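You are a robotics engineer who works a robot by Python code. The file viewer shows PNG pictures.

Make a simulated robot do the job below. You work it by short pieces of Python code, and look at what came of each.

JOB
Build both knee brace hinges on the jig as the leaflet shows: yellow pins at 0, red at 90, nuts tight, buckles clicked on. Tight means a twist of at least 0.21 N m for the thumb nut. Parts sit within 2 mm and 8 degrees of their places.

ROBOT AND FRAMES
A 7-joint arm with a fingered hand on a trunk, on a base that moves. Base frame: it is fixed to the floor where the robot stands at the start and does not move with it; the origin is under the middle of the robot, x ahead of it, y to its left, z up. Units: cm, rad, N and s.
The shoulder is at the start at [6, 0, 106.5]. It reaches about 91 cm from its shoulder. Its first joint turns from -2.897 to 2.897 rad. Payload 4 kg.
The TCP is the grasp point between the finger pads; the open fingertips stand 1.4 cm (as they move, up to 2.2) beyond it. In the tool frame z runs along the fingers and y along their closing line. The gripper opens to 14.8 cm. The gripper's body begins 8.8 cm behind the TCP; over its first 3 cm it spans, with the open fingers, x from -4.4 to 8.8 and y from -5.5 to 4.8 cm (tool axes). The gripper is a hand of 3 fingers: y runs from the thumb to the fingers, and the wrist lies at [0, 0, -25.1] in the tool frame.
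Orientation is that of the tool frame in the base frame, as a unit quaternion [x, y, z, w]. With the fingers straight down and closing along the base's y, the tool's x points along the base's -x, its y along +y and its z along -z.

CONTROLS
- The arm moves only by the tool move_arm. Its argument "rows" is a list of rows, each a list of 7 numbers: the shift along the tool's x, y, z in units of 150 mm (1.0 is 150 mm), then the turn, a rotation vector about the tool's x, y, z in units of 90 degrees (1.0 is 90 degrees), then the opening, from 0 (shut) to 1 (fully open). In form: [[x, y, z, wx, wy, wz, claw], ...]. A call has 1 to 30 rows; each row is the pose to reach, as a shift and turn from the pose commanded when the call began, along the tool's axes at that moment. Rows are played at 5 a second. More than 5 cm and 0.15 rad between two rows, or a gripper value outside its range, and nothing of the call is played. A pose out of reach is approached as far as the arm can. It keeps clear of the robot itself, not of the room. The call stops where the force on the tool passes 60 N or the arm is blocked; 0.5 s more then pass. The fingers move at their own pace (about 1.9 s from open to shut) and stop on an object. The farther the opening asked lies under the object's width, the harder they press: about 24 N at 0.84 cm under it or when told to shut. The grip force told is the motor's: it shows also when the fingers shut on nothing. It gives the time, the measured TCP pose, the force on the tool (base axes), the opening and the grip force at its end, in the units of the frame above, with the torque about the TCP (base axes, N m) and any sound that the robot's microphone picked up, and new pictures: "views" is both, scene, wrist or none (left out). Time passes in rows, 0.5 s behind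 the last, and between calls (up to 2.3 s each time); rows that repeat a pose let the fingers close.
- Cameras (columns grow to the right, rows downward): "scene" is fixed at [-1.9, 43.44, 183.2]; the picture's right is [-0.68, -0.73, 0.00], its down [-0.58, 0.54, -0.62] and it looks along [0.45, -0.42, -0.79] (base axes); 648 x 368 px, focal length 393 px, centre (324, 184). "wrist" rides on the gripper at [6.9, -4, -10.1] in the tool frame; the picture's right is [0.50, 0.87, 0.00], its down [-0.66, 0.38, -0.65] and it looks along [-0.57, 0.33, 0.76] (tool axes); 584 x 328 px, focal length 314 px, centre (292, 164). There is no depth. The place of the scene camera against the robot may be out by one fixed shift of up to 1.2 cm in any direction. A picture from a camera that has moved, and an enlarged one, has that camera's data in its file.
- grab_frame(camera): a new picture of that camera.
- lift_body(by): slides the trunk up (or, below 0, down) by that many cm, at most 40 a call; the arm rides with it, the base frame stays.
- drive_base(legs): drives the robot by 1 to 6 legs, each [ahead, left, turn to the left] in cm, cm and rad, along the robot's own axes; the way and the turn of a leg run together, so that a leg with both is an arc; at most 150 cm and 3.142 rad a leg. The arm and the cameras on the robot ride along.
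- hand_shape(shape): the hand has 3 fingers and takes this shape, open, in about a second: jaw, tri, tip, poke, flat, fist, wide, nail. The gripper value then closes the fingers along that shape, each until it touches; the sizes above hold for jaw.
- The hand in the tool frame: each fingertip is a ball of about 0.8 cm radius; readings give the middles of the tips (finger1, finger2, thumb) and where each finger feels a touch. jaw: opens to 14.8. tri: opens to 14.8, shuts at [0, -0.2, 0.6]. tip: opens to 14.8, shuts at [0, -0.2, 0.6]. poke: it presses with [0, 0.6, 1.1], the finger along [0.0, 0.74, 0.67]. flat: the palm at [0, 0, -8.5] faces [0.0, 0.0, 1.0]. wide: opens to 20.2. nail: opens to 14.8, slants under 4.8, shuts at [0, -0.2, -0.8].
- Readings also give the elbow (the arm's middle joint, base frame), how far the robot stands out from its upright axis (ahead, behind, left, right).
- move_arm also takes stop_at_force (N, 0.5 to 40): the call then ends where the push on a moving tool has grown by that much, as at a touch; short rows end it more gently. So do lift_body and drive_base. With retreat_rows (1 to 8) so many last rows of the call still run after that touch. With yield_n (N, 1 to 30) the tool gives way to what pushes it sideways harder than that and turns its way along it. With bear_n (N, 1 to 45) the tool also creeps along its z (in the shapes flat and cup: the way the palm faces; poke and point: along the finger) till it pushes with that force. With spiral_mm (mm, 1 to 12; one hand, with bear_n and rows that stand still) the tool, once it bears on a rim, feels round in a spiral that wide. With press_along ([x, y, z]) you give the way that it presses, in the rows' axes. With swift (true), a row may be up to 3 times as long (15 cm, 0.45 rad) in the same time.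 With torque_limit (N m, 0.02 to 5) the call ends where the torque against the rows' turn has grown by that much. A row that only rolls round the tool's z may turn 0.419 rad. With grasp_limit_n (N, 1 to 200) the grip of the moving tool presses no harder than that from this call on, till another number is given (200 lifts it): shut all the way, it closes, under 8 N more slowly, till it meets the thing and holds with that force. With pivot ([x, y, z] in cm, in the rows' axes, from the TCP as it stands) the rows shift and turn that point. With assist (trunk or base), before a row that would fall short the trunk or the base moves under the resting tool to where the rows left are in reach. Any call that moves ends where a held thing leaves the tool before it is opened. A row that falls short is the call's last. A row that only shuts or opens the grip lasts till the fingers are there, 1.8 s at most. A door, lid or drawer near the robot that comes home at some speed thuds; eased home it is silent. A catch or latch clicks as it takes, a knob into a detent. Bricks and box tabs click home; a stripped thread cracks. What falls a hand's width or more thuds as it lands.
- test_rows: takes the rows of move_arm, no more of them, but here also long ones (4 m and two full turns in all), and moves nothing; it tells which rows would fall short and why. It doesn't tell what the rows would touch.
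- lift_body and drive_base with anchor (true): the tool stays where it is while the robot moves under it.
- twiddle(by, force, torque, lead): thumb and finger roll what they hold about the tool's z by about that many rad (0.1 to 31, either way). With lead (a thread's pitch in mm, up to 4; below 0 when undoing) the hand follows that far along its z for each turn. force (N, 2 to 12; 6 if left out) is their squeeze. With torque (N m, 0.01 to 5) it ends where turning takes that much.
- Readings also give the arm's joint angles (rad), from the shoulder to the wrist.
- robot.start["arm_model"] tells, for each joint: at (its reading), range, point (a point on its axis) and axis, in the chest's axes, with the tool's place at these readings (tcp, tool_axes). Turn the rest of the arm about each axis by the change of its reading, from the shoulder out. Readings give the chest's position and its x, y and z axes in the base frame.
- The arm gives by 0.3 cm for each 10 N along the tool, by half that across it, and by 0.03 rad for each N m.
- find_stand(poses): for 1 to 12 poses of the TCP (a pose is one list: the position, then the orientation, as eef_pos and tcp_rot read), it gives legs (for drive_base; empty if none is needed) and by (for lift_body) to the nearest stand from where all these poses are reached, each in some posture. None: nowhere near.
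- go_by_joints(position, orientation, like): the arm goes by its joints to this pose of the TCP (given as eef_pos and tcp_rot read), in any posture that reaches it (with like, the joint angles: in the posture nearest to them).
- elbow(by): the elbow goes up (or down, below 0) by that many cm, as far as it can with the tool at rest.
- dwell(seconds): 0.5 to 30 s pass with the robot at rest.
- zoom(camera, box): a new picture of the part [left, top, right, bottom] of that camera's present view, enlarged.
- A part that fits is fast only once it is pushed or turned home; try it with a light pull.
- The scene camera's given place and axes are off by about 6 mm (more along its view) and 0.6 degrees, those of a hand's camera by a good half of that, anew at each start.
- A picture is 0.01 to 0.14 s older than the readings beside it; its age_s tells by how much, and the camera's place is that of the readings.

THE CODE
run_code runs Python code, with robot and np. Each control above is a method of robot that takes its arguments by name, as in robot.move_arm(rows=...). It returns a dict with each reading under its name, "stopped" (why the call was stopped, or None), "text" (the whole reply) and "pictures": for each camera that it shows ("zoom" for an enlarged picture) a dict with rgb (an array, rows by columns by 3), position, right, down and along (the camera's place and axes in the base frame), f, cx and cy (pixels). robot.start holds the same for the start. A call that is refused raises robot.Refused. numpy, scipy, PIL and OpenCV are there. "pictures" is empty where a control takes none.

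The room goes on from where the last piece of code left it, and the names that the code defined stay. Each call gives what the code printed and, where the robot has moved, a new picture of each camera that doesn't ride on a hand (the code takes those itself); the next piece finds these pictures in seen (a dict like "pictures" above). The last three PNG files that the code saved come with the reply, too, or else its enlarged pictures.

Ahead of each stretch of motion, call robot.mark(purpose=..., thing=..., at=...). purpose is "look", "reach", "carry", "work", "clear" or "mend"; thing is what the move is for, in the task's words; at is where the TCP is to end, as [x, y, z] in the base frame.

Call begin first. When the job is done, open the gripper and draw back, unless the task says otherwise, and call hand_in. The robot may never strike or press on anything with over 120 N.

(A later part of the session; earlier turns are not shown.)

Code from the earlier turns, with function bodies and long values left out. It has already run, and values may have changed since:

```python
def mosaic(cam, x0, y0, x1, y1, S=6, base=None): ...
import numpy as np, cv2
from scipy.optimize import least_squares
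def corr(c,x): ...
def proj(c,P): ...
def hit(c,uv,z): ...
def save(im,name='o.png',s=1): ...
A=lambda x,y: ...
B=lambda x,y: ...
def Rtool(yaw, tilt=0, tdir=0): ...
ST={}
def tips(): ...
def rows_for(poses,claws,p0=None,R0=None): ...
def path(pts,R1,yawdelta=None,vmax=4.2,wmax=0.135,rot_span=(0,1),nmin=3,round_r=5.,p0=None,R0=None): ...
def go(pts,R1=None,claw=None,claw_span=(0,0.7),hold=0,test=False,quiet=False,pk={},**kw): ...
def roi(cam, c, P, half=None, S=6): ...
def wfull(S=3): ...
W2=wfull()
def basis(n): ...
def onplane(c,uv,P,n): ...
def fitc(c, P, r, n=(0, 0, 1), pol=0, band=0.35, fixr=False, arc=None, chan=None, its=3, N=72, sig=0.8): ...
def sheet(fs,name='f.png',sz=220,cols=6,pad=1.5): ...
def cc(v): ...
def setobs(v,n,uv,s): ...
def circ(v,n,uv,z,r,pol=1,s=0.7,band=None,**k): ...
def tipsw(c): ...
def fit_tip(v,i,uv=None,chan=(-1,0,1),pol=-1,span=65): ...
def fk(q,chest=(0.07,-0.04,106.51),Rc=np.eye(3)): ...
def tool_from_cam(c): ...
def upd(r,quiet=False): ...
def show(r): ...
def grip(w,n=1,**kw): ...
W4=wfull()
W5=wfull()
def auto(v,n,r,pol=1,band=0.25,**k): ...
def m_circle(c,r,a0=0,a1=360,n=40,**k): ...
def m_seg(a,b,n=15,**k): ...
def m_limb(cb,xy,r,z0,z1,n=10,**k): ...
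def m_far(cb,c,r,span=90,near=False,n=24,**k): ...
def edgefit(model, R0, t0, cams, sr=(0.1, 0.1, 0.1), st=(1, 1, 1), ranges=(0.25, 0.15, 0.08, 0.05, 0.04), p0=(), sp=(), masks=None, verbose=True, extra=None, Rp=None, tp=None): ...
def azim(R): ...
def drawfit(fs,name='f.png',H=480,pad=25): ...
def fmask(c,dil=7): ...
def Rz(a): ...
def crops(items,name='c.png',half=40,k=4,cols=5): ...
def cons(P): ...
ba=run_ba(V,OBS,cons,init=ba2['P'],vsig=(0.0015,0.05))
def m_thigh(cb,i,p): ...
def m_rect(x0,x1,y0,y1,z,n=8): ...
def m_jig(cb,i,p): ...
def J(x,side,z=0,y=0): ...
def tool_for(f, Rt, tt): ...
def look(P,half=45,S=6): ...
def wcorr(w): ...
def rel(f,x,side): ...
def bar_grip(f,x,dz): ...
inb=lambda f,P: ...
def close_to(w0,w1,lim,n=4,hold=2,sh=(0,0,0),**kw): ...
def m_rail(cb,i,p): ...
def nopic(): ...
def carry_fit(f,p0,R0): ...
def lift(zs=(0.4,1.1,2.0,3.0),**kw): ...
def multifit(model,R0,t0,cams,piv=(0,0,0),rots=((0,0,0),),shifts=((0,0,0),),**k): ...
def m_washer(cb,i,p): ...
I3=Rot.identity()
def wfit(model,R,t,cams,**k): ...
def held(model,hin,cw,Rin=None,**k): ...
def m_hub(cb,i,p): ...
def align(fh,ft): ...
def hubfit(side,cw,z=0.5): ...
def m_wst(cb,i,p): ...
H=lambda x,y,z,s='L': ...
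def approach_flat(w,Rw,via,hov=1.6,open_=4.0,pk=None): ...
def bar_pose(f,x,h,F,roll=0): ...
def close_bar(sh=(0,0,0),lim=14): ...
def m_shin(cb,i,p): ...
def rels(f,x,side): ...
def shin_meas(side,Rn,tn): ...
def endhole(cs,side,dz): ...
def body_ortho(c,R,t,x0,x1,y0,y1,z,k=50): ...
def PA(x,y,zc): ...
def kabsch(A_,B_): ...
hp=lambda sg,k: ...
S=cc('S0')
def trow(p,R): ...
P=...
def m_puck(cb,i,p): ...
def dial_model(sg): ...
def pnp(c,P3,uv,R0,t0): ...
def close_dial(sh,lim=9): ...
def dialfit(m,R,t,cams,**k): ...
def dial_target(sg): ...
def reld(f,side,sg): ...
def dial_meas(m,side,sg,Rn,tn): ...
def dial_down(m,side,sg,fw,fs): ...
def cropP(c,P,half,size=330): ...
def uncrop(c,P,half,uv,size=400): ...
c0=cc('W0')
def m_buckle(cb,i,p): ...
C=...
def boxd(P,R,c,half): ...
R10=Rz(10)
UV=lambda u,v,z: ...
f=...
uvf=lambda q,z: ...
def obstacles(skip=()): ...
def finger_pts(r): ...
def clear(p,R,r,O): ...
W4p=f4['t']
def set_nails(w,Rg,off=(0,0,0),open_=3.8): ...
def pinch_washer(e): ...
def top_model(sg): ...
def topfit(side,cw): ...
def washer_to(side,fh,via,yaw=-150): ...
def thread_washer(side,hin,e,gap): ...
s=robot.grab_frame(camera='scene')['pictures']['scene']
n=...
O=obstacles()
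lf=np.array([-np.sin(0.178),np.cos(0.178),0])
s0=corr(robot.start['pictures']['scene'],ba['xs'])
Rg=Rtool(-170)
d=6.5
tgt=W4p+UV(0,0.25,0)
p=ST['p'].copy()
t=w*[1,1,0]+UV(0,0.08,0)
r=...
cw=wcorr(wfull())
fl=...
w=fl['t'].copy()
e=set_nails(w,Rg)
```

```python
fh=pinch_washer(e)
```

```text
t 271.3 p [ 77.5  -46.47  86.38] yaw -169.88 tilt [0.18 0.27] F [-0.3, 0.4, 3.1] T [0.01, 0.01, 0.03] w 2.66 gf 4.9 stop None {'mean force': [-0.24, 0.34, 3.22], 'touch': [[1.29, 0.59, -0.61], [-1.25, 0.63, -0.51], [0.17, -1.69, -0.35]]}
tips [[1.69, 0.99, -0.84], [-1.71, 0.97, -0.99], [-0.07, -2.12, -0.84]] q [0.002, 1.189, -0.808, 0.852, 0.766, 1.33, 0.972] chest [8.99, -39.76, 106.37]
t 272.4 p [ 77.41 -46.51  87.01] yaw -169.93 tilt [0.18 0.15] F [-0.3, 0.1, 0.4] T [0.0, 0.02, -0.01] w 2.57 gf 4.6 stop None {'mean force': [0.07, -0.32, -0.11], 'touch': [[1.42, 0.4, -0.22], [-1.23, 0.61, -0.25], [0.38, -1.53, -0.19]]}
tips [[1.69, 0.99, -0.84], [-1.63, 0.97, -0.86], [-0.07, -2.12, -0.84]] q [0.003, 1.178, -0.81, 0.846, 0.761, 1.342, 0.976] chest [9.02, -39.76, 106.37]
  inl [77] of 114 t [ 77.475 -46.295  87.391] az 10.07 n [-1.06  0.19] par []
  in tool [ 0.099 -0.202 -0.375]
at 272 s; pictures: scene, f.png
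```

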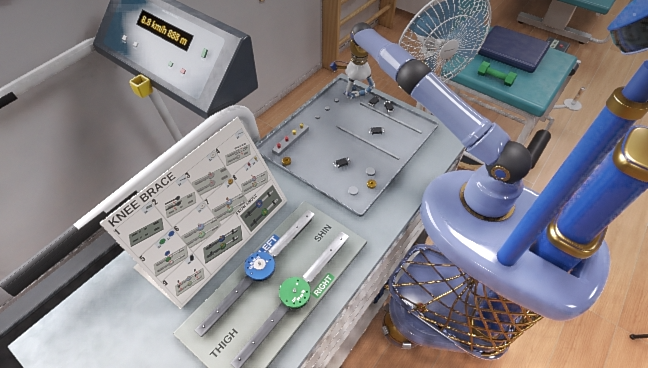

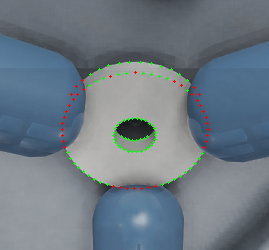

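```python
fh,e,gap=washer_to('R',fh,[[42,-8,93]])
hin_tool=ST['R'].inv().apply(fh['t']-ST['p']); print(hin_tool)
```

```text
t 278.5 p [30.83 22.56 93.44] yaw -150.11 tilt [-0.18 -0.32] F [-0.6, 0.8, 0.2] T [0.01, 0.03, 0.03] w 2.49 gf 5.1 stop None {'touch': [[1.51, 0.34, -0.17], [-1.22, 0.77, -0.12], [0.45, -1.48, -0.07]]}
tips [[1.69, 0.99, -0.84], [-1.75, 0.82, -0.83], [-0.06, -1.99, -0.89]] q [-1.377, 1.124, -0.757, 0.693, 0.67, 1.491, 2.147] chest [9.0, -39.74, 106.38]
  inl [74] of 114 t [30.861 22.667 93.713] az 29.85 n [ 0.01 -3.63] par []
  in tool [ 0.081 -0.073 -0.271]
  inl [70] of 206 t [30.938 22.722 90.912] az 101.05 n [0. 0.] par []
  dial shift [ 0.149 -0.024  0.   ]
err [0.076 0.055 0.   ] gap 1.0317958023701976
scene err [-0.081  0.062 -4.782] 41
[ 0.081 -0.073 -0.271]
at 278 s; pictures: scene, f.png
```

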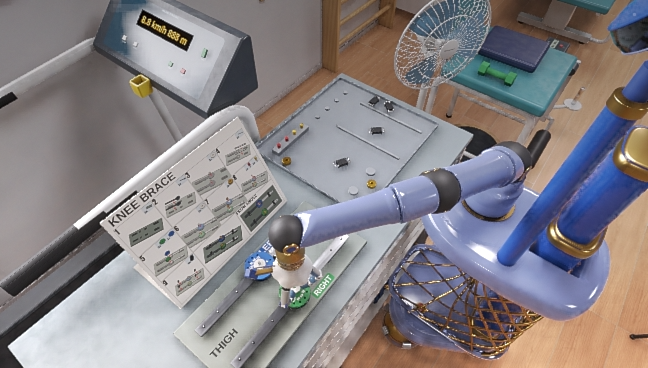

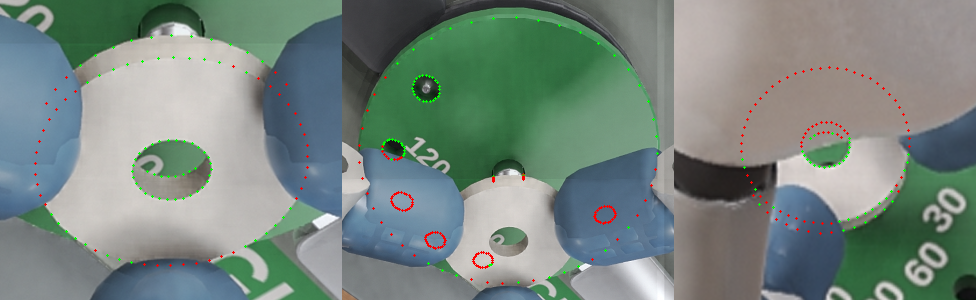

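```python
ok=thread_washer('R',hin_tool,e*[0.6,1,0],gap); print(ok)
```

```text
t 279.7 p [30.75 22.65 92.54] yaw -150.03 tilt [-0.19 -0.25] F [-0.7, 0.0, 0.7] T [0.02, 0.0, 0.0] w 2.32 gf 3.8 stop None {'touch': [[1.46, 0.44, -0.24], [-1.18, 0.68, -0.12], [0.49, -1.5, -0.06]]}
  inl [76] of 114 t [30.821 22.758 92.775] az 29.97 n [-1.48 -0.73] par []
  in tool [ 0.116 -0.061 -0.239]
  inl [57] of 206 t [30.878 22.722 90.912] az 101.01 n [0.1  0.05] par []
  dial shift [ 0.09  -0.024  0.001]
err [ 0.057 -0.037  0.   ] gap 0.09326852814677977
t 281.1 p [30.81 22.6  91.48] yaw -150.12 tilt [-0.13 -0.17] F [-0.4, -0.3, 1.3] T [-0.02, 0.02, -0.05] w 2.4 gf 4.8 stop None {'touch': [[1.47, 0.46, -0.18], [-1.18, 0.64, -0.09], [0.39, -1.52, -0.14]]}
tips [[1.69, 0.99, -0.84], [-1.64, 0.99, -0.92], [-0.05, -1.83, -0.79]] q [-1.386, 1.136, -0.747, 0.733, 0.672, 1.442, 2.133] chest [8.99, -39.76, 106.38]
  inl [96] of 114 t [30.866 22.671 91.188] az 0.00 n [-0.05  0.13] par []
washer [ 0.077 -0.075 -0.124]
True
at 282 s; pictures: scene, w.png
```

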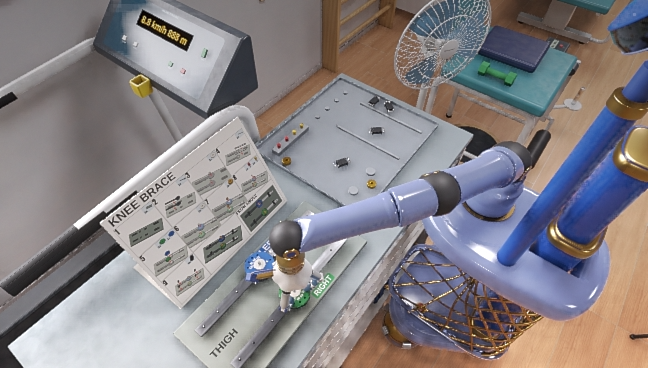

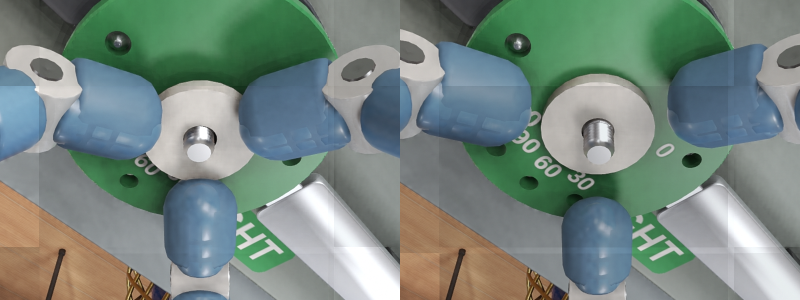

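```python
m=mosaic('scene',90,110,300,320,S=6)
save(m['rgb'],'a.png',1)
cw=wcorr(wfull(6)) if False else None
z=robot.zoom(camera='wrist',box=[255,115,352,170])['pictures']['zoom']; save(z['rgb'],'b.png',1.5)
c1=corr(mosaic('scene',340,165,400,205,S=6),ba['xs']); c2=corr(mosaic('scene',260,130,320,175,S=6),ba['xs'])
save(np.hstack([cropP(c1,ba['P']['n1'],4,500),cropP(c2,ba['P']['n2'],4,500)]),'c.png',1)
print(ba['P']['n1'],ba['P']['n2'])
```

```text
[ 42.94  -18.324  87.853] [68.302 -4.759 87.847]
at 282 s; pictures: a.png, b.png, c.png
```

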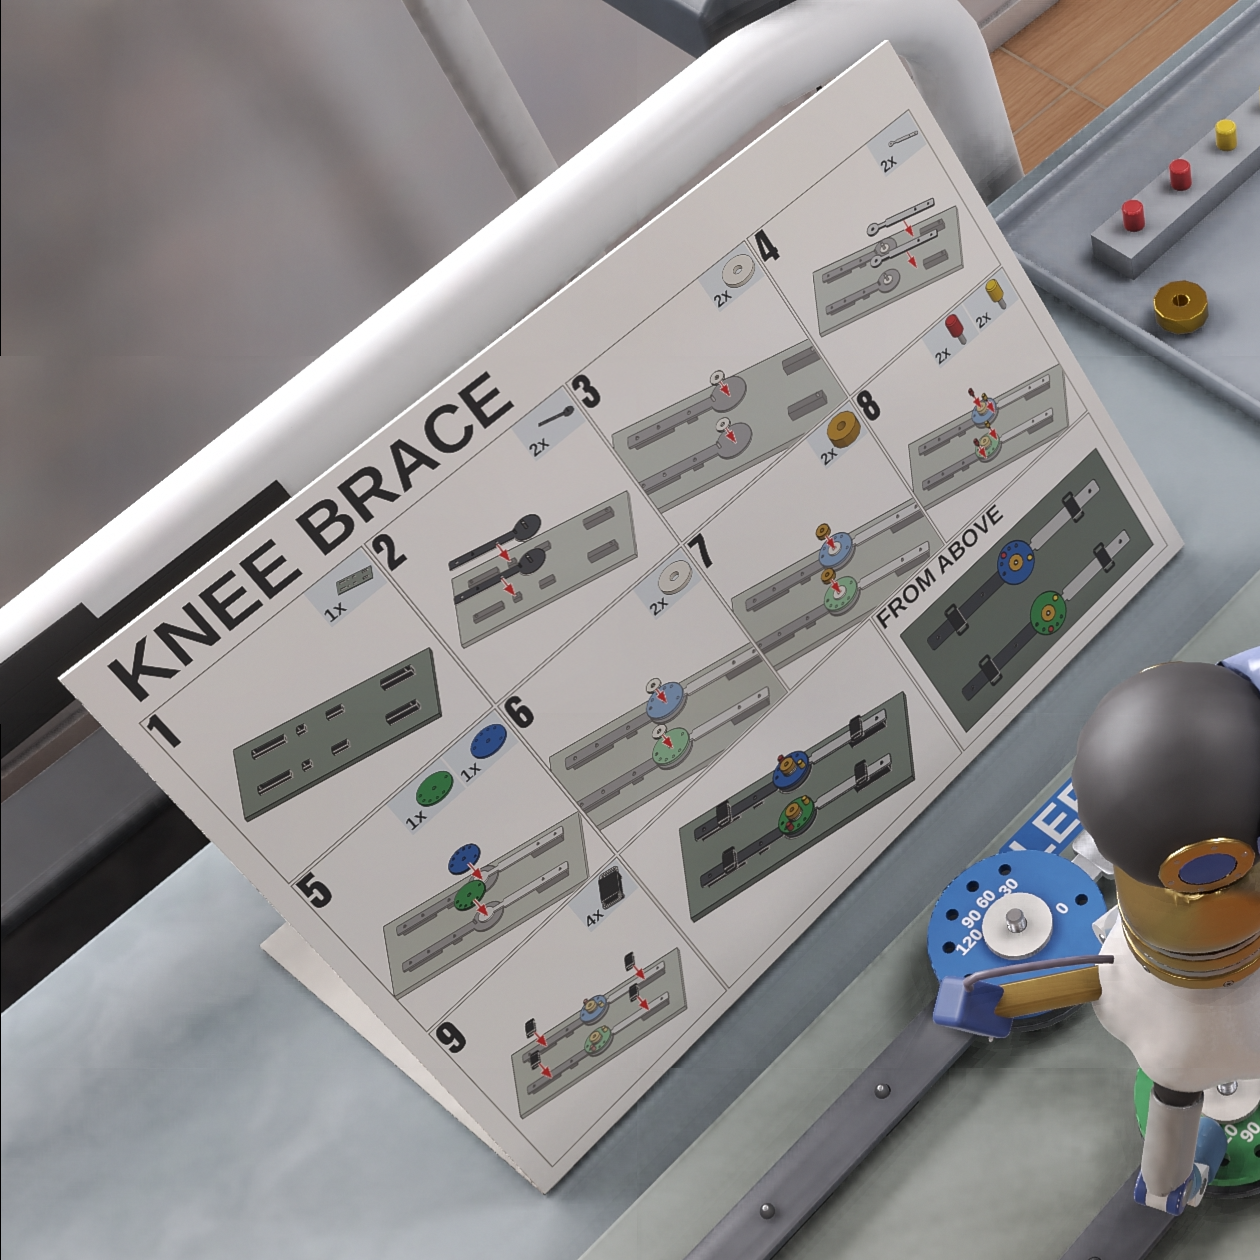

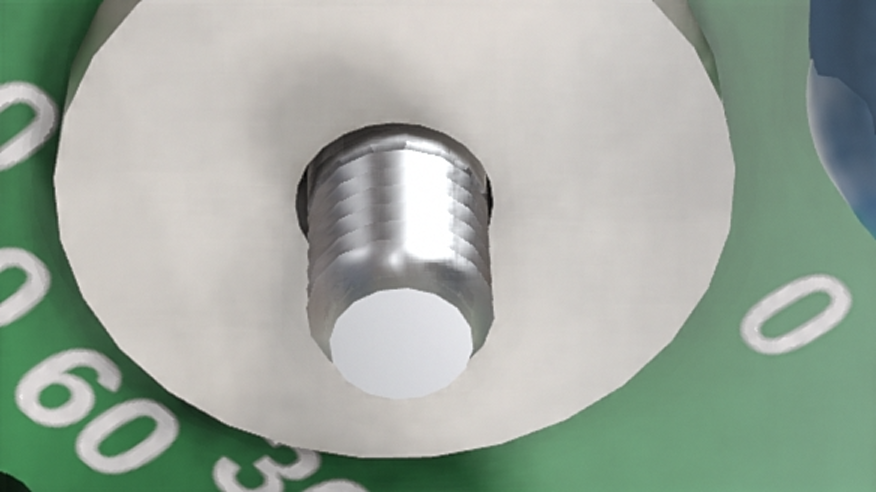

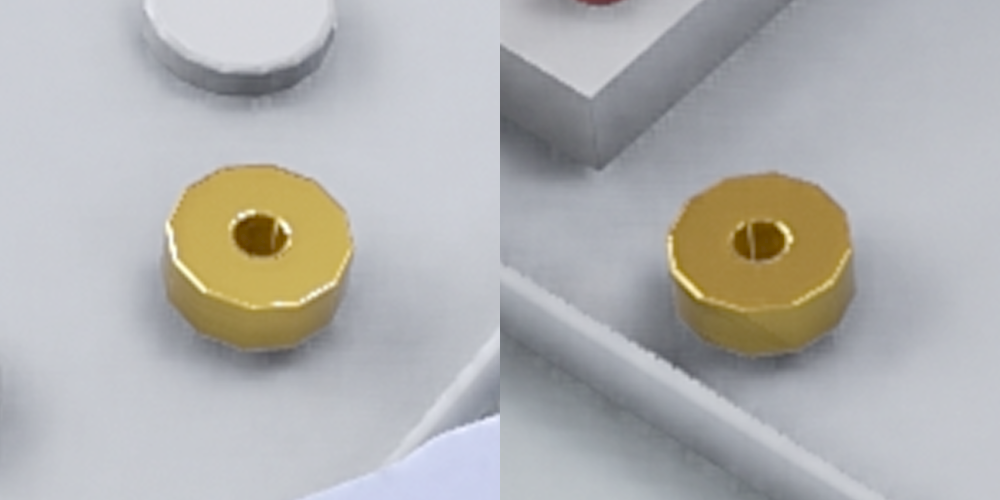

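```python
im=z['rgb'].astype(float).mean(2)
import matplotlib
from scipy.signal import find_peaks
for x0,x1 in ((222,236),(238,246),(300,312),(258,285)):
    pr=im[80:190,x0:x1].mean(1); d=np.gradient(pr); pk_,_=find_peaks(np.abs(d),height=1.0,distance=8); print(x0,pk_+80,d[pk_].round(1))
zc=wcorr(z) if 'tp' in z else z
P=J(0,'R',2.7); print('px per cm along bolt',proj(z,P+[0,0,0.5])-proj(z,P-[0,0,0.5]))
# leaflet plane
mc=corr(m,ba['xs'])
C=np.array([[62,680],[885,42],[1182,548],[545,1190]],float)
from scipy.optimize import least_squares
A=hit(mc,C[3],86.3);B=hit(mc,C[2],86.3); print(A,B,np.linalg.norm(A-B),np.degrees(np.arctan2(*(A-B)[1::-1])))
e1=(A-B)/np.linalg.norm(A-B); n=np.array([e1[1],-e1[0],0])
f=lambda x:np.r_[proj(mc,A+x[0]*n+[0,0,x[1]])-C[0],proj(mc,B+x[0]*n+[0,0,x[1]])-C[1]]
s=least_squares(f,[10,20]); print(s.x,s.fun,np.degrees(np.arctan2(*s.x)))
LEAF=dict(A=A,B=B,n=n,d=s.x)
def m_nut(cb,i,p):
    ro,ri,h=p if len(p) else NP
    return [m_circle([0,0,0],ro-0.03,n=60),m_circle([0,0,0],ri,n=24),m_far(cb,[0,0,-h],ro,60,near=True,n=20)]+list(m_limb2(cb,ro,h))
def m_limb2(cb,r,h):
    d=np.hypot(cb[0],cb[1]); a=np.arctan2(cb[1],cb[0]); da=np.arccos(min(1,r/d))
    for s_ in (1,-1):
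        q=np.array([r*np.cos(a+s_*da),r*np.sin(a+s_*da),0]); yield m_seg(q+[0,0,-0.2],q+[0,0,-h+0.15],6)
NP=np.array([1.48,0.43,1.4])
FN={}
for n_,c in (('n1',c1),('n2',c2)):
    FN[n_]=edgefit(m_nut,I3,np.r_[ba['P'][n_][:2],87.85],[c],sr=(1e-3,1e-3,1e-4),st=(0.5,0.5,0.02),p0=NP,sp=(0.1,0.1,0.2)); print(FN[n_]['t'],FN[n_]['p'])
drawfit([FN['n1'],FN['n2']],H=400)
```

```text
Traceback (most recent call last):
  File "code144", line 2, in <module>
    import matplotlib
ModuleNotFoundError: No module named 'matplotlib'
at 282 s; pictures: none, as the robot has not moved
```

```python
im=z['rgb'].astype(float).mean(2)
from scipy.signal import find_peaks
for x0,x1 in ((222,236),(238,246),(300,312),(258,285)):
    pr=im[80:190,x0:x1].mean(1); d=np.gradient(pr); pk_,_=find_peaks(np.abs(d),height=1.0,distance=8); print(x0,pk_+80,d[pk_].round(1))
P=J(0,'R',2.7); print('px per cm along bolt',proj(z,P+[0,0,0.5])-proj(z,P-[0,0,0.5]))
mc=corr(m,ba['xs'])
C=np.array([[62,680],[885,42],[1182,548],[545,1190]],float)
from scipy.optimize import least_squares
A=hit(mc,C[3],86.3);B=hit(mc,C[2],86.3); print(A,B,np.linalg.norm(A-B),np.degrees(np.arctan2(*(A-B)[1::-1])))
e1=(A-B)/np.linalg.norm(A-B); nL=np.array([e1[1],-e1[0],0])
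f_=lambda x:np.r_[proj(mc,A+x[0]*nL+[0,0,x[1]])-C[0],proj(mc,B+x[0]*nL+[0,0,x[1]])-C[1]]
s=least_squares(f_,[10,20]); print(s.x,s.fun,np.degrees(np.arctan2(*s.x)))
LEAF=dict(A=A,B=B,n=nL,d=s.x)
def m_limb2(cb,r,h,z0=0.2):
    d=np.hypot(cb[0],cb[1]); a=np.arctan2(cb[1],cb[0]); da=np.arccos(min(1,r/d)); out=[]
    for s_ in (1,-1):
        q=np.array([r*np.cos(a+s_*da),r*np.sin(a+s_*da),0]); out.append(m_seg(q+[0,0,-z0],q+[0,0,-h+0.15],6))
    return out
def m_nut(cb,i,p):
    ro,ri,h=p if len(p) else NP
    return [m_circle([0,0,0],ro-0.03,n=60),m_circle([0,0,0],ri,n=24),m_far(cb,[0,0,-h],ro,60,near=True,n=20)]+m_limb2(cb,ro,h)
NP=np.array([1.48,0.43,1.4])
FN={}
for n_,c in (('n1',c1),('n2',c2)):
    FN[n_]=edgefit(m_nut,I3,np.r_[ba['P'][n_][:2],87.85],[c],sr=(1e-3,1e-3,1e-4),st=(0.5,0.5,0.02),p0=NP,sp=(0.1,0.1,0.2)); print(FN[n_]['t'],FN[n_]['p'])
drawfit([FN['n1'],FN['n2']],H=400)
```

```text
222 [ 88 100 109 120 133 144 155 168 180] [-20.9   8.1   9.8   8.2   4.6   6.7   5.4  11.7  -2.3]
238 [ 84 104 115 126 138 149 171 182] [-38.5  20.   -2.7  -4.2  -1.8  -4.2 -12.1  -1.8]
300 [ 85  94 102 112 126 136 148 160 171 180] [ -1.4 -14.   12.6  -7.2   7.7   8.1   7.5   9.1   4.  -17. ]
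258 [ 82  90 100 146 159 175 184] [-42.   31.   24.7   2.5   1.7 -13.3  -3.1]
px per cm along bolt [-0.664 94.384]
[48.495 45.842 86.3  ] [56.301  4.827 86.3  ] 41.751057280027645 100.77537008344653
[15.042 26.01 ] [ 1.065 -3.678  0.807  2.341] 30.04169638274675
  cam 0 inl 104 / 116 med 0.20
  t [ 43.036 -18.643  87.85 ] +- [0.013 0.017 0.02 ] az 0.00 n(deg) [-0.  0.] +- [0.06 0.06 0.01] par [1.499 0.415 1.583]
[ 43.036 -18.643  87.85 ] [1.499 0.415 1.583]
  cam 0 inl 98 / 116 med 0.32
  t [68.332 -4.967 87.85 ] +- [0.019 0.015 0.02 ] az 0.00 n(deg) [-0.  0.] +- [0.06 0.06 0.01] par [1.499 0.398 1.498]
[68.332 -4.967 87.85 ] [1.499 0.398 1.498]
at 282 s; pictures: f.png
```

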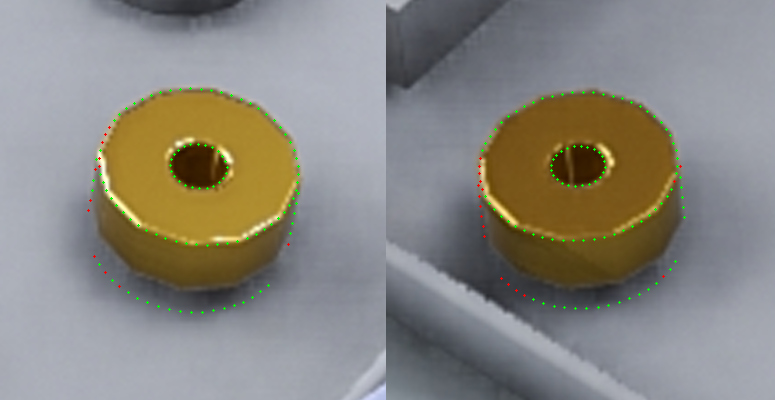

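```python
NP=np.array([1.48,0.41,1.05])
for n_,c in (('n1',c1),('n2',c2)):
    FN[n_]=edgefit(m_nut,I3,FN[n_]['t'],[c],sr=(1e-3,1e-3,1e-4),st=(0.5,0.5,0.02),p0=NP,sp=(0.1,0.1,0.2),ranges=(0.12,0.08,0.05,0.04))
drawfit([FN['n1'],FN['n2']],H=400)
for n_ in FN:
    print(n_,[(y,float(round(clear(np.r_[FN[n_]['t'][:2],86.5],Rtool(y),2.85,O),2))) for y in range(-60,61,10)])
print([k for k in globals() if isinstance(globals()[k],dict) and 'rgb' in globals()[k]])
```

```text
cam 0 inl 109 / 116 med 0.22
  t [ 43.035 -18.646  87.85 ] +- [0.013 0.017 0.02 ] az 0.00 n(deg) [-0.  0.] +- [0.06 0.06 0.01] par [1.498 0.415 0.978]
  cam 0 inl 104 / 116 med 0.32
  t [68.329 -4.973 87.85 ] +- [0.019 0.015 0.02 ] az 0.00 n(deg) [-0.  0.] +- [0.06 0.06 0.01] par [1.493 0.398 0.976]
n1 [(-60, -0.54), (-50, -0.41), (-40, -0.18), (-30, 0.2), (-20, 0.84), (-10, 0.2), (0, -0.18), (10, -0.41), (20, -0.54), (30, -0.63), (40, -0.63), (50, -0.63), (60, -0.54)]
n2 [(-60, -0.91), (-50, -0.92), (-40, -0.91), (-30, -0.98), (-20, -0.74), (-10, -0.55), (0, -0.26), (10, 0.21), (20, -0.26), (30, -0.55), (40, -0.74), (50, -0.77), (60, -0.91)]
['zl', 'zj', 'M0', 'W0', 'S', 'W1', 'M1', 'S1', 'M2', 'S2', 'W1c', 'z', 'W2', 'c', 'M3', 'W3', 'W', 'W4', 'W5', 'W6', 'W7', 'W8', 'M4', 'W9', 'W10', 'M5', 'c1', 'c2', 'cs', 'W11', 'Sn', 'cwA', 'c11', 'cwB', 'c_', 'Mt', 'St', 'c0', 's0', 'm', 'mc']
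at 282 s; pictures: f.png
```

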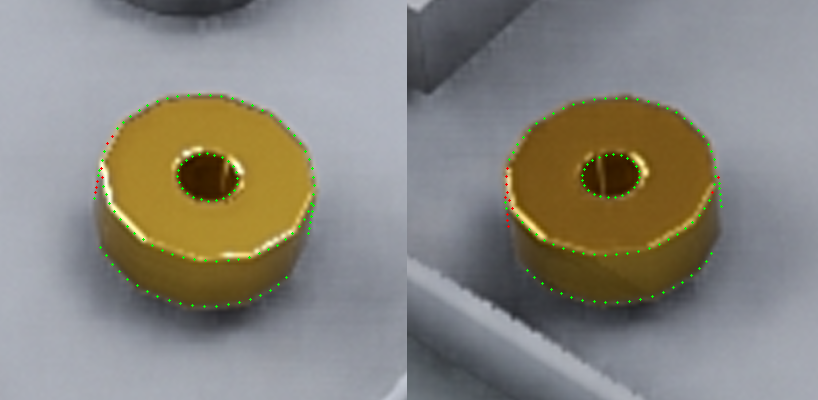

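```python
ims=[];use={'n1':[], 'n2':[]}
for k in ['W0','W1','W1c','W2','W3','W','W4','W5','W6','W7','W8','W9','W10','W11','cwA','cwB','c11','c_','c0']:
    c=globals()[k]
    for n_ in ('n1','n2'):
        P=FN[n_]['t']; u=proj(c,P); H,W_=c['rgb'].shape[:2]; dd=P-np.array(c['position'])
        if 30<u[0]<W_-30 and 30<u[1]<H-30 and dd@np.array(c['along'])>0:
            print(k,n_,np.array(c['position']).round(1),round(np.linalg.norm(dd),1),'elev',round(np.degrees(np.arcsin(-dd[2]/np.linalg.norm(dd)))),c['f'],[x for x in c if x not in('rgb','position','right','down','along','f','cx','cy')])
            a=cropP(c,P,3,300); cv2.putText(a,k+n_,(5,20),0,0.6,(255,0,0),2); ims.append(a); use[n_].append(k)
while len(ims)%4: ims.append(np.zeros_like(ims[0]))
save(np.vstack([np.hstack(ims[i:i+4]) for i in range(0,len(ims),4)]),'a.png',1)
```

```text
W0 n1 [ 11.4 -30.7 120.8] 47.2 elev 44 1255.2 ['age_s', 'tp', 'tR']
W0 n2 [ 11.4 -30.7 120.8] 70.6 elev 28 1255.2 ['age_s', 'tp', 'tR']
W2 n2 [ 46.1 -14.2 108.1] 31.5 elev 40 941.4000000000001 ['age_s', 'tp', 'tR', 'tips']
W3 n2 [ 47.1 -13.8  99.6] 25.8 elev 27 941.4000000000001 ['age_s', 'tp', 'tR', 'tips']
W n2 [ 47.1 -13.8  99.6] 25.8 elev 27 941.4000000000001 ['age_s', 'tp', 'tR', 'tips']
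W4 n2 [ 46.8 -14.   98.5] 25.7 elev 24 941.4000000000001 ['age_s', 'tp', 'tR', 'tips']
W5 n2 [ 46.9 -13.9 101.4] 26.9 elev 30 941.4000000000001 ['age_s', 'tp', 'tR', 'tips']
c0 n1 [ 11.9 -30.7 120.7] 46.8 elev 45 1255.2 ['age_s', 'tp', 'tR']
c0 n2 [ 11.9 -30.7 120.7] 70.1 elev 28 1255.2 ['age_s', 'tp', 'tR']
at 282 s; pictures: a.png
```

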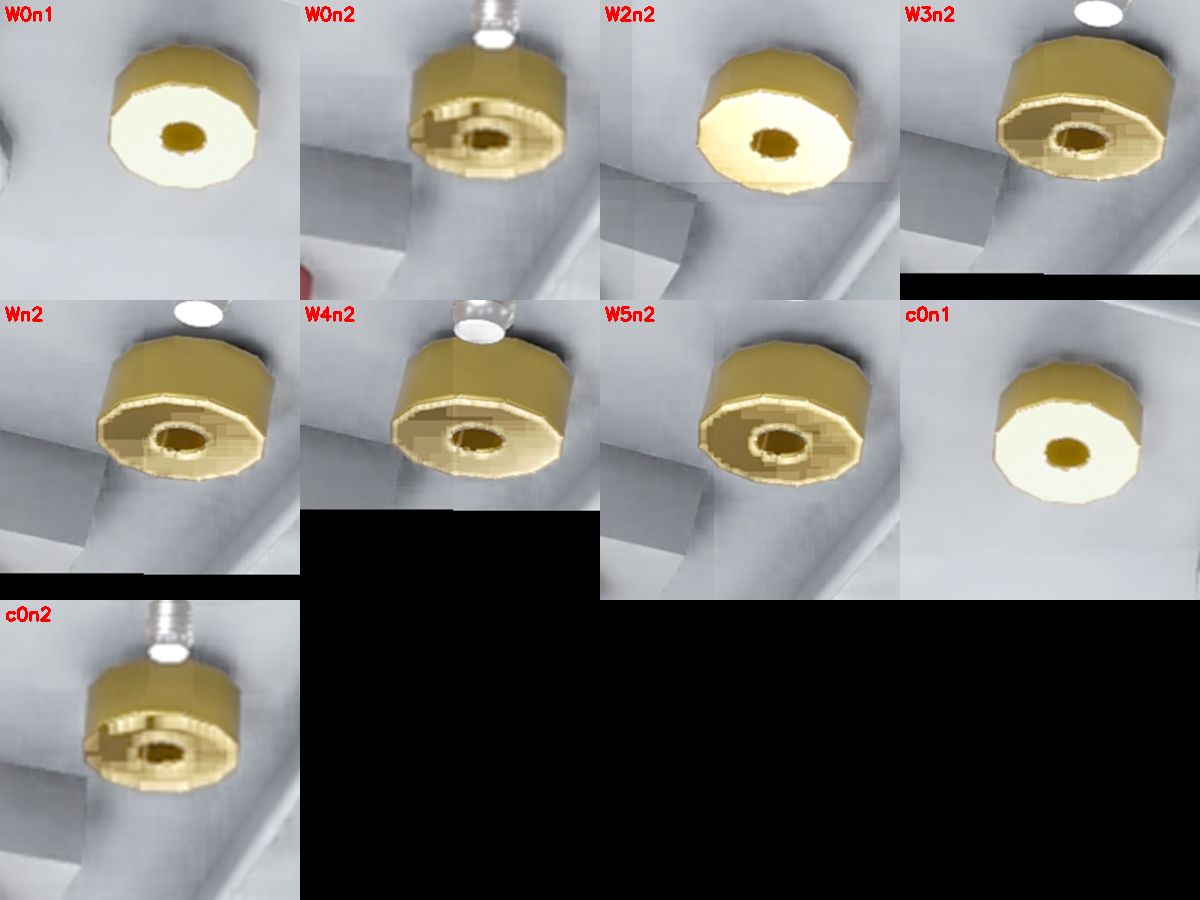

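```python
NP=np.array([1.49,0.41,1.1])
cams=[c2,wcorr(W2),wcorr(W4),wcorr(W5)]
f=multifit(m_nut,I3,np.array([68.3,-4.8,87.9]),cams,sr=(1e-3,1e-3,1e-4),st=(0.5,0.5,0.5),p0=NP,sp=(0.1,0.1,0.2),shifts=[(0,0,0),(0,0,0.2),(0,0,-0.2)],ranges=(0.3,0.2,0.12,0.08,0.05))
g=multifit(m_nut,I3,np.array([42.95,-18.4,87.9]),[c1,c0],sr=(1e-3,1e-3,1e-4),st=(0.5,0.5,0.5),p0=NP,sp=(0.1,0.1,0.2),shifts=[(0,0,0),(0,0,0.2),(0,0,-0.2)],ranges=(0.3,0.2,0.12,0.08,0.05))
drawfit([f,g],H=260)
```

```text
inl [21, 91, 93, 48] of 116 t [68.423 -4.738 87.784] az 0.00 n [-0.  0.] par [1.454 0.438 1.123]
  inl [37, 107] of 116 t [ 42.792 -18.393  88.016] az -0.00 n [-0. -0.] par [1.439 0.441 1.404]
at 282 s; pictures: f.png
```

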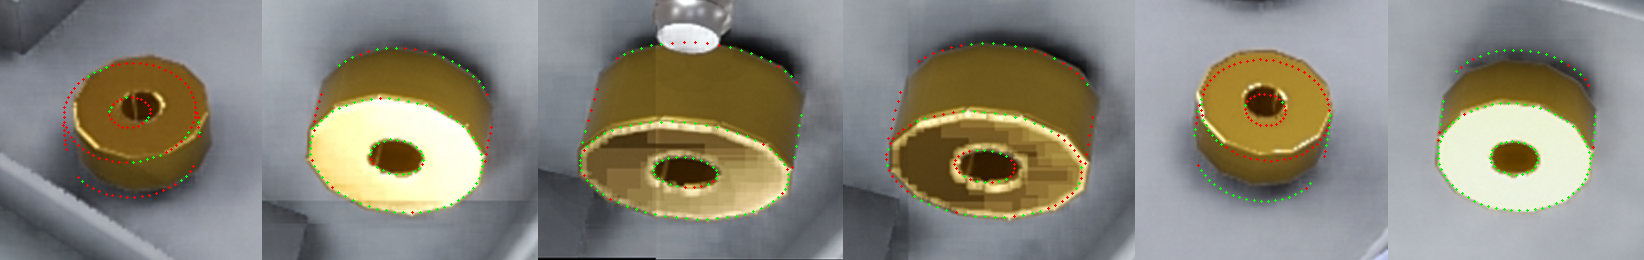

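```python
NP=np.array([1.49,0.41,1.0])
for nm in ('S','St'):
  for n_ in ('n1','n2'):
    try:
        f=multifit(m_nut,I3,FN[n_]['t'],[globals()[nm]],sr=(1e-3,1e-3,1e-4),st=(0.5,0.5,0.005),shifts=[(0,0,0),(0,0.25,0),(-0.1,0.3,0)],ranges=(0.2,0.12,0.08,0.05))
    except Exception as ex: print(nm,n_,ex)
print(S['position'],c1['position'],S['along'],c1['along'],S['f'],c1['f'])
c3=corr(mosaic('scene',250,60,450,230,S=6),ba['xs'])
for n_ in ('n1','n2'):
    f=multifit(m_nut,I3,FN[n_]['t'],[c3],sr=(1e-3,1e-3,1e-4),st=(0.5,0.5,0.005),shifts=[(0,0,0),(0,0.25,0),(-0.1,0.3,0)],ranges=(0.2,0.12,0.08,0.05))
save(np.hstack([cropP(c,ba['P'][n_],3,300) for c in (S,c3) for n_ in ('n1','n2')]),'a.png',1)
```

```text
inl [104] of 116 t [ 42.922 -18.328  87.85 ] az 0.00 n [-0.    0.01] par []
  inl [100] of 116 t [68.275 -4.743 87.85 ] az 0.00 n [-0.  0.] par []
  inl [106] of 116 t [ 43.037 -18.646  87.85 ] az 0.00 n [-0.  0.] par []
  inl [106] of 116 t [68.331 -4.974 87.85 ] az 0.00 n [-0.  0.] par []
[ -2.485  44.484 184.503] [ -2.485  44.484 184.503] [ 0.45  -0.422 -0.787] [ 0.45  -0.422 -0.787] 2358.6000000000004 2358.6000000000004
  inl [103] of 116 t [ 43.034 -18.649  87.85 ] az 0.00 n [-0.  0.] par []
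  inl [104] of 116 t [68.333 -4.977 87.85 ] az 0.00 n [-0.  0.] par []
at 282 s; pictures: a.png
```

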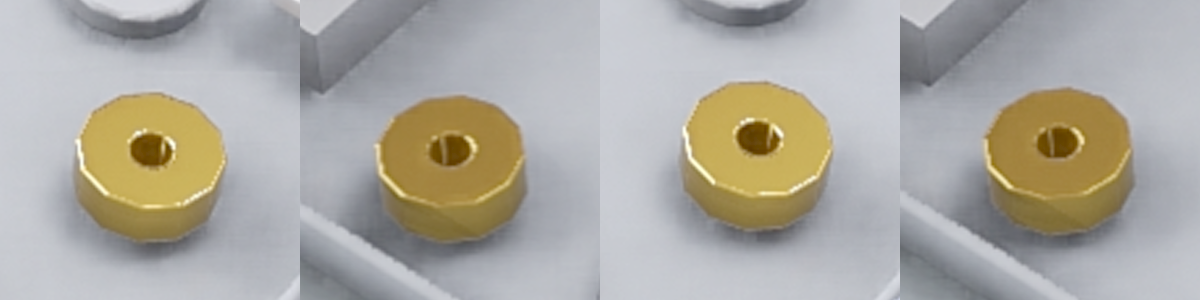

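```python
def nutfit(P,cw,**k):
    k.setdefault('st',(0.5,0.5,0.003)); return wfit(m_nut,I3,P,[cw],sr=(0.002,0.002,1e-4),shifts=[(0,0,0),(0.2,0,0),(-0.2,0,0),(0,0.2,0),(0,-0.2,0)],ranges=(0.25,0.12,0.06,0.04),**k)
Rg=Rtool(-20); P=FN['n1']['t']; p=ST['p'].copy()
robot.mark(purpose='reach',thing='nut',at=list(np.r_[P[:2],86.55]))
r=go([p+[0,0,5.0],np.r_[P[:2],94.5]+[-1,3,0],np.r_[P[:2],88.4]],Rg,pk=dict(vmax=4.0,round_r=3.5,rot_span=(0.05,0.92)),hold=1)
cw=wcorr(wfull()); fn=nutfit(P,cw); print(fn['t']-P, ST['R'].inv().apply(fn['t']-ST['p']))
drawfit(fn,H=400,pad=150)
```

```text
t 287.0 p [ 43.14 -18.58  88.34] yaw -20.24 tilt [-0.02  0.27] F [-0.3, 0.3, 0.0] T [0.02, -0.02, -0.02] w 3.81 gf 0.0 stop None 
  inl [51] of 116 t [ 43.048 -18.637  87.851] az -0.00 n [-0.   -0.01] par []
[0.014 0.009 0.   ] [ 0.062 -0.083  0.484]
at 287 s; pictures: scene, f.png
```

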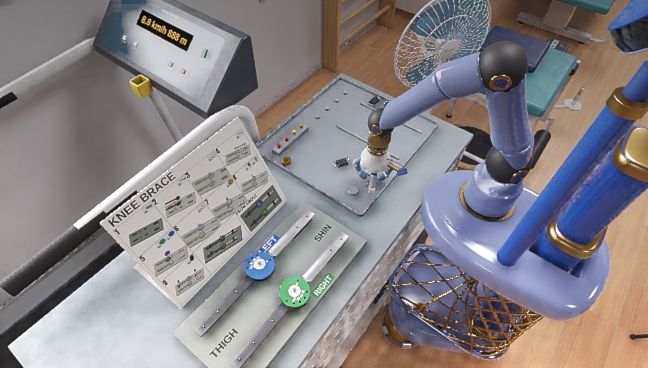

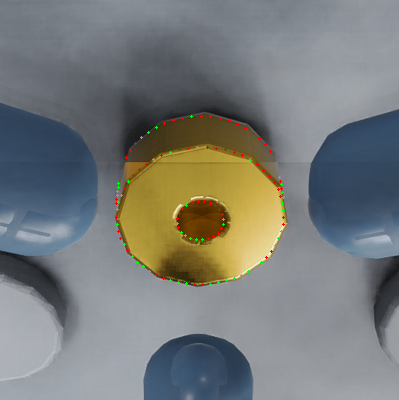

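```python
def m_nut12(cb,i,p):
    ro,ri,h=p if len(p) else NP12
    a=np.radians(np.arange(13)*30.); V=np.stack([np.cos(a),np.sin(a),0*a],1); out=[]
    for k in range(12):
        A_,B_=V[k]*0.85+V[k+1]*0.15,V[k]*0.15+V[k+1]*0.85; nn=(V[k]+V[k+1]); nn/=np.linalg.norm(nn)
        near=nn@cb>ro
        out.append(m_seg(A_*(ro-(0.02 if near else 0.02)),B_*(ro-0.02),5))
    a0=np.arctan2(cb[1],cb[0]); k0=int(np.floor(np.degrees(a0)/30+0.5))
    for k in range(k0-2,k0+2):
        k%=12; A_,B_=V[k]*0.85+V[k+1]*0.15,V[k]*0.15+V[k+1]*0.85; out.append(m_seg(A_*ro+[0,0,-h],B_*ro+[0,0,-h],5))
    out.append(m_circle([0,0,0],ri,n=20))
    return out
NP12=np.array([1.53,0.44,1.0])
def nutfit(P,cw,R0=I3,**k):
    k.setdefault('st',(0.5,0.5,0.003)); k.setdefault('sr',(0.002,0.002,0.1))
    return wfit(m_nut12,R0,P,[cw],rots=[(0,0,a) for a in (0,7.5,15,22.5)],ranges=(0.2,0.12,0.06,0.04),**k)
fn=nutfit(fn['t'],cw,p0=NP12,sp=(0.05,0.05,0.1)); NP12=fn['p'].copy(); f0=fn
t=fn['t']*[1,1,0]-ST['R'].apply([0,-0.03,0])*[1,1,0]
r=go([t+[0,0,87.8],t+[0,0,86.55]],Rg,pk=dict(vmax=0.6,round_r=0.2),stop_at_force=3); tips()
cw=wcorr(wfull()); fn=nutfit(fn['t'],cw); e=ST['R'].inv().apply(fn['t']-ST['p']); print(e)
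def pinch(e,ws,lim):
    s=np.array([e[0],e[1]+0.03,0])*0.7/15
    for k in range(3):
        r=upd(robot.move_arm(rows=[[*s,0,0,0,w_/14.8] for w_ in ws],grasp_limit_n=lim)); ST['claw']=0
        if not r['stopped']: break
        s=s*0; ws=[x for x in ws if x<r['grip_width']-0.2]
    tips(); return r
if abs(ST['p'][2]-86.55)<0.2 and np.hypot(*e[:2])<0.3:
    r=pinch(e,[3.4,3.1,2.8,2.55,2.55,0,0,0],8)
    r=lift((0.3,0.8,1.5,2.2))
    cw=wcorr(wfull()); fh=nutfit(ST['p']+ST['R'].apply([0,-0.05,e[2]]),cw,sr=(0.05,0.05,0.1),st=(0.3,0.3,0.2)); print(ST['R'].inv().apply(fh['t']-ST['p']))
    drawfit([f0,fn,fh],H=400,pad=100); save(cw['rgb'],'c.png',0.6)
else: drawfit([f0,fn],H=400,pad=100)
```

```text
inl [64] of 100 t [ 43.056 -18.625  87.851] az 7.15 n [0.01 0.02] par [1.519 0.439 1.129]
t 288.3 p [ 43.03 -18.51  86.61] yaw -19.62 tilt [0.11 0.2 ] F [-0.7, -0.2, 1.0] T [-0.01, -0.01, 0.03] w 3.81 gf 0.0 stop None 
tips [[2.31, 1.38, -0.85], [-2.46, 1.31, -0.78], [0.06, -2.76, -0.81]] q [-0.911, 0.367, -0.522, 2.255, 0.332, 0.59, -0.915] chest [9.0, -39.75, 106.4]
  inl [53] of 100 t [ 43.023 -18.706  87.85 ] az 9.87 n [0.02 0.01] par []
[-0.06  -0.184 -1.239]
t 290.3 p [ 43.05 -18.68  86.53] yaw -19.64 tilt [0.11 0.19] F [0.3, 0.0, 0.3] T [0.0, -0.03, -0.03] w 2.79 gf 7.6 stop None {'mean force': [0.0, 0.1, -0.09], 'touch': [[1.23, 0.74, -1.02], [-1.27, 0.73, -0.87], [0.06, -1.51, -0.91]]}
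tips [[1.71, 0.98, -1.01], [-1.8, 1.0, -0.93], [-0.01, -2.04, -0.91]] q [-0.908, 0.365, -0.522, 2.26, 0.332, 0.585, -0.918] chest [9.01, -39.75, 106.4]
t 291.4 p [ 43.08 -18.58  88.73] yaw -19.64 tilt [0.15 0.21] F [0.3, 1.0, -0.5] T [-0.02, 0.0, 0.0] w 2.76 gf 8.5 stop None {'touch': [[1.16, 0.79, -0.88], [-1.39, 0.73, -0.85], [0.12, -1.48, -0.86]]}
tips [[1.78, 1.12, -0.91], [-1.8, 1.0, -0.93], [-0.01, -2.04, -0.91]] q [-0.939, 0.309, -0.553, 2.244, 0.272, 0.646, -0.866] chest [9.0, -39.76, 106.4]
  inl [53] of 100 t [ 43.139 -18.652  89.948] az 3.41 n [-0.72 -1.56] par []
[-0.082 -0.039 -1.221]
at 291 s; pictures: scene, f.png, c.png
```

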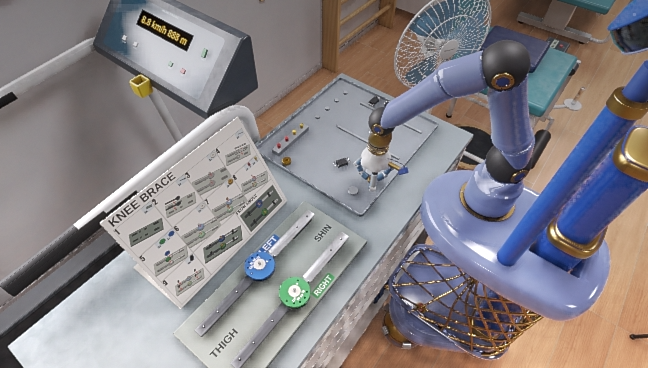

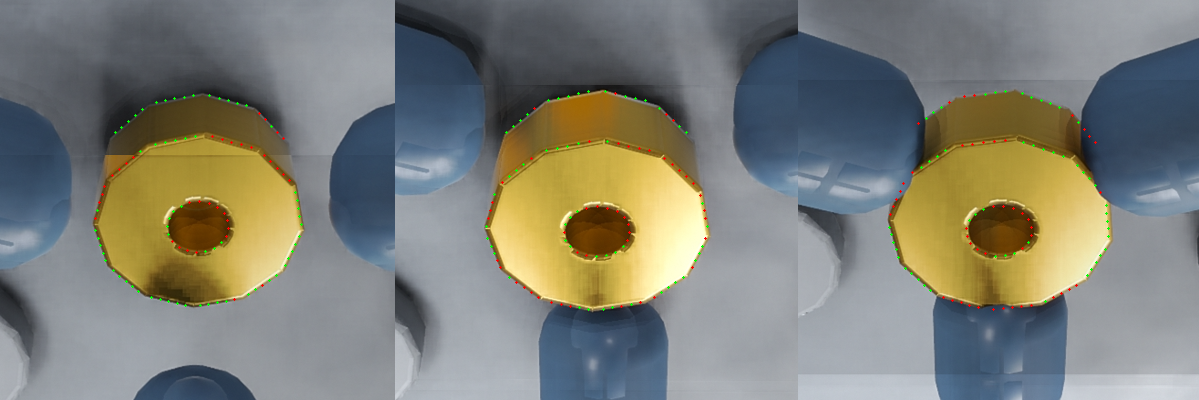

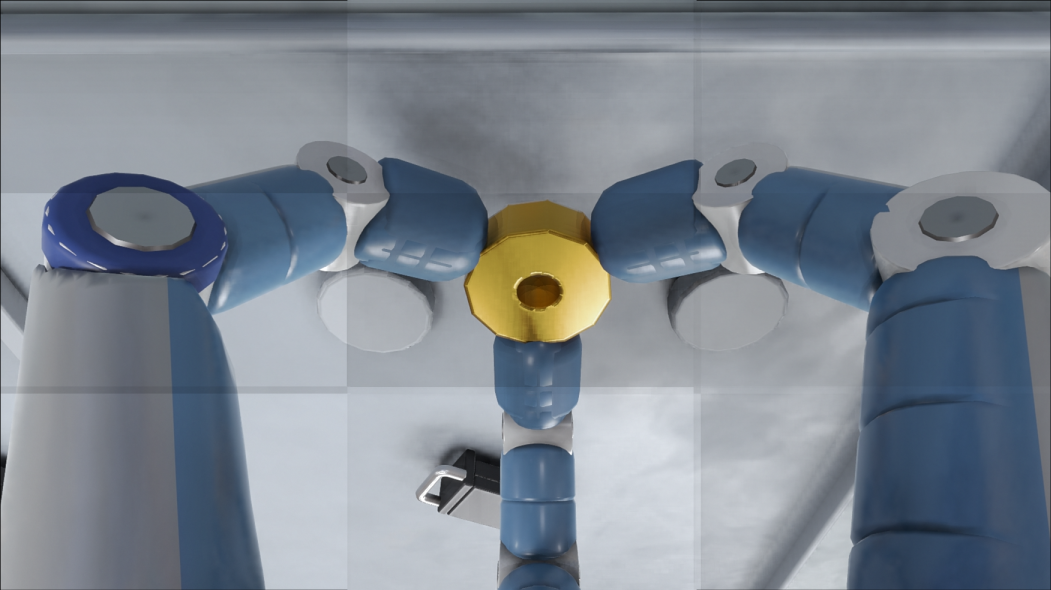

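```python
hin=ST['R'].inv().apply(fh['t']-ST['p']); Rp=Rtool(100); HN=1.41
lf=np.array([-np.sin(0.173),np.cos(0.173),0]); d=20.2
pt=J(0,'R',3.35+1.0+HN)-Rp.apply(hin); print(pt, trow(pt-d*lf,Rp))
robot.mark(purpose='carry',thing='nut',at=list(pt-[0,0,1.3]))
p=ST['p'].copy()
r=go([p+[-0.5,1,4.0],pt-d*lf],Rp,pk=dict(vmax=3.0,round_r=3))
r=upd(robot.drive_base(legs=[[0,d,0]])); print(r['robot x, y, heading'],R10.inv().apply(r['chest position'])); tips()
cw,cs=look(J(0,'R',3),half=22)
fh=nutfit(ST['p']+ST['R'].apply(hin),cw,sr=(0.03,0.03,0.1),st=(0.2,0.2,0.05)); print(ST['R'].inv().apply(fh['t']-ST['p']))
ft=topfit('R',cw); e=align(fh,ft); gap=fh['t'][2]-HN-J(0,'R',3.35)[2]; print('err',e,'gap',gap)
drawfit([fh,ft],H=400,pad=30); save(cs['rgb'],'s.png',2)
```

```text
[30.764 22.658 93.471] every row is in reach
t 295.5 p [34.13  2.81 93.34] yaw 100.06 tilt [-0.07 -0.06] F [0.8, 0.6, -0.2] T [-0.01, 0.02, 0.02] w 2.71 gf 7.5 stop None {'touch': [[1.25, 0.77, -0.92], [-1.29, 0.71, -0.91], [0.16, -1.51, -0.89]]}
t 297.4 p [30.71 22.65 93.41] yaw 99.99 tilt [-0.05 -0.08] F [0.7, -1.0, -0.2] T [0.01, 0.01, 0.02] w 2.71 gf 8.1 stop None {'touch': [[1.21, 0.76, -0.9], [-1.31, 0.75, -0.97], [0.11, -1.42, -0.86]]}
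[5.49, -19.93, 0.173] [  1.917 -20.515 106.37 ]
tips [[1.78, 1.12, -0.91], [-1.8, 1.0, -0.93], [-0.01, -2.04, -0.91]] q [-1.03, 0.447, -0.087, 1.773, 0.047, 0.925, -2.22] chest [5.45, -19.87, 106.37]
  inl [45] of 100 t [30.73  22.71  94.639] az 2.38 n [1.46 0.38] par []
[-0.05  -0.028 -1.227]
  inl [63] of 206 t [30.92  22.583 90.911] az 101.21 n [-0.04 -0.02] par []
  dial shift [ 0.131 -0.163 -0.001]
err [ 0.19  -0.127  0.   ] gap 0.9471985276746722
at 297 s; pictures: scene, f.png, s.png
```

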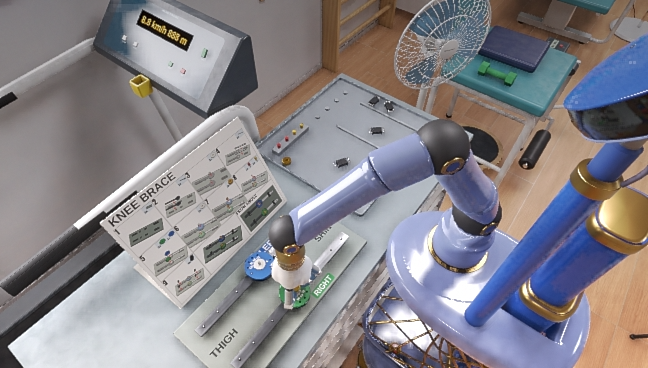

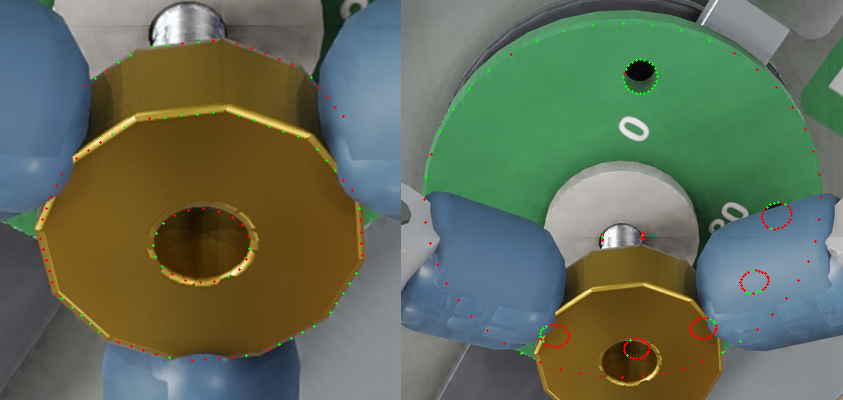

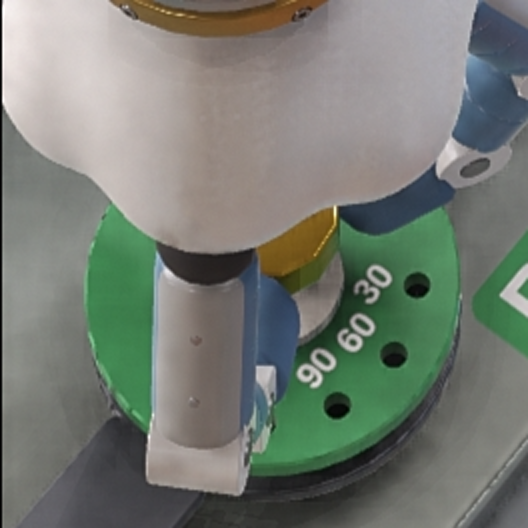

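```python
def nut_hin(cw,hin):
    f=nutfit(ST['p']+ST['R'].apply(hin),cw,sr=(0.02,0.02,0.1),st=(0.2,0.2,0.03)); print('  in tool',ST['R'].inv().apply(f['t']-ST['p'])); return f
r=go(ST['p']+[0.16,-0.09,-(gap-0.2)],ST['R'],pk=dict(vmax=0.4))
cw=wcorr(wfull()); fh=nut_hin(cw,hin); ft=topfit('R',cw); e=align(fh,ft); gap=fh['t'][2]-HN-J(0,'R',3.35)[2]; print('err',e,'gap',gap)
if np.linalg.norm(e)<0.14:
    p=ST['p'].copy(); r=go([p+e*0.6+[0,0,-0.1],p+e*0.6+[0,0,-gap-0.9]],ST['R'],pk=dict(vmax=0.25,round_r=0.05),stop_at_force=3.5); tips()
    cw=wcorr(wfull()); fh=nut_hin(cw,hin); ft=topfit('R',cw); print('err',align(fh,ft),'nut bottom vs bolt top',fh['t'][2]-HN-J(0,'R',3.35)[2])
drawfit([fh,ft],H=400,pad=30)
```

```text
t 298.4 p [30.98 22.54 92.71] yaw 100.01 tilt [-0.07 -0.09] F [0.3, -0.7, -0.1] T [0.02, 0.0, 0.01] w 2.71 gf 8.2 stop None {'touch': [[1.14, 0.78, -0.88], [-1.3, 0.7, -0.86], [0.15, -1.51, -0.87]]}
  inl [54] of 100 t [30.975 22.618 93.898] az 3.61 n [ 1.32 -0.26] par []
  in tool [-0.077 -0.003 -1.19 ]
  inl [63] of 206 t [30.992 22.608 90.912] az 101.12 n [-0.01 -0.03] par []
  dial shift [ 0.203 -0.138  0.   ]
err [ 0.017 -0.01   0.   ] gap 0.2064250637519507
t 300.3 p [30.94 22.59 91.84] yaw 100.03 tilt [-0.06 -0.05] F [-1.1, 0.4, 0.6] T [0.01, -0.01, 0.01] w 2.67 gf 7.8 stop stopped in row 7: the force on the tool changed by as much as was asked; the commanded pose now lies on the row's line, as far along as the tool got {'touch': [[1.19, 0.77, -0.89], [-1.33, 0.68, -0.85], [0.07, -1.41, -0.92]], 'stopped in row 7': "the force on the tool changed by as much as was asked; the commanded pose now lies on the row's line, as far along as the tool got"}
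tips [[1.68, 0.98, -0.9], [-1.8, 1.0, -0.93], [0.0, -2.08, -0.93]] q [-1.021, 0.475, -0.08, 1.789, 0.049, 0.883, -2.224] chest [5.44, -19.88, 106.37]
  inl [40] of 100 t [30.909 22.688 93.094] az 0.08 n [0.46 1.28] par []
  in tool [-0.1    0.012 -1.253]
  inl [79] of 206 t [30.975 22.603 90.913] az 101.08 n [ 0.11 -0.07] par []
  dial shift [ 0.186 -0.143  0.001]
err [ 0.066 -0.085  0.   ] nut bottom vs bolt top -0.5976140216828156
at 300 s; pictures: scene, f.png
```

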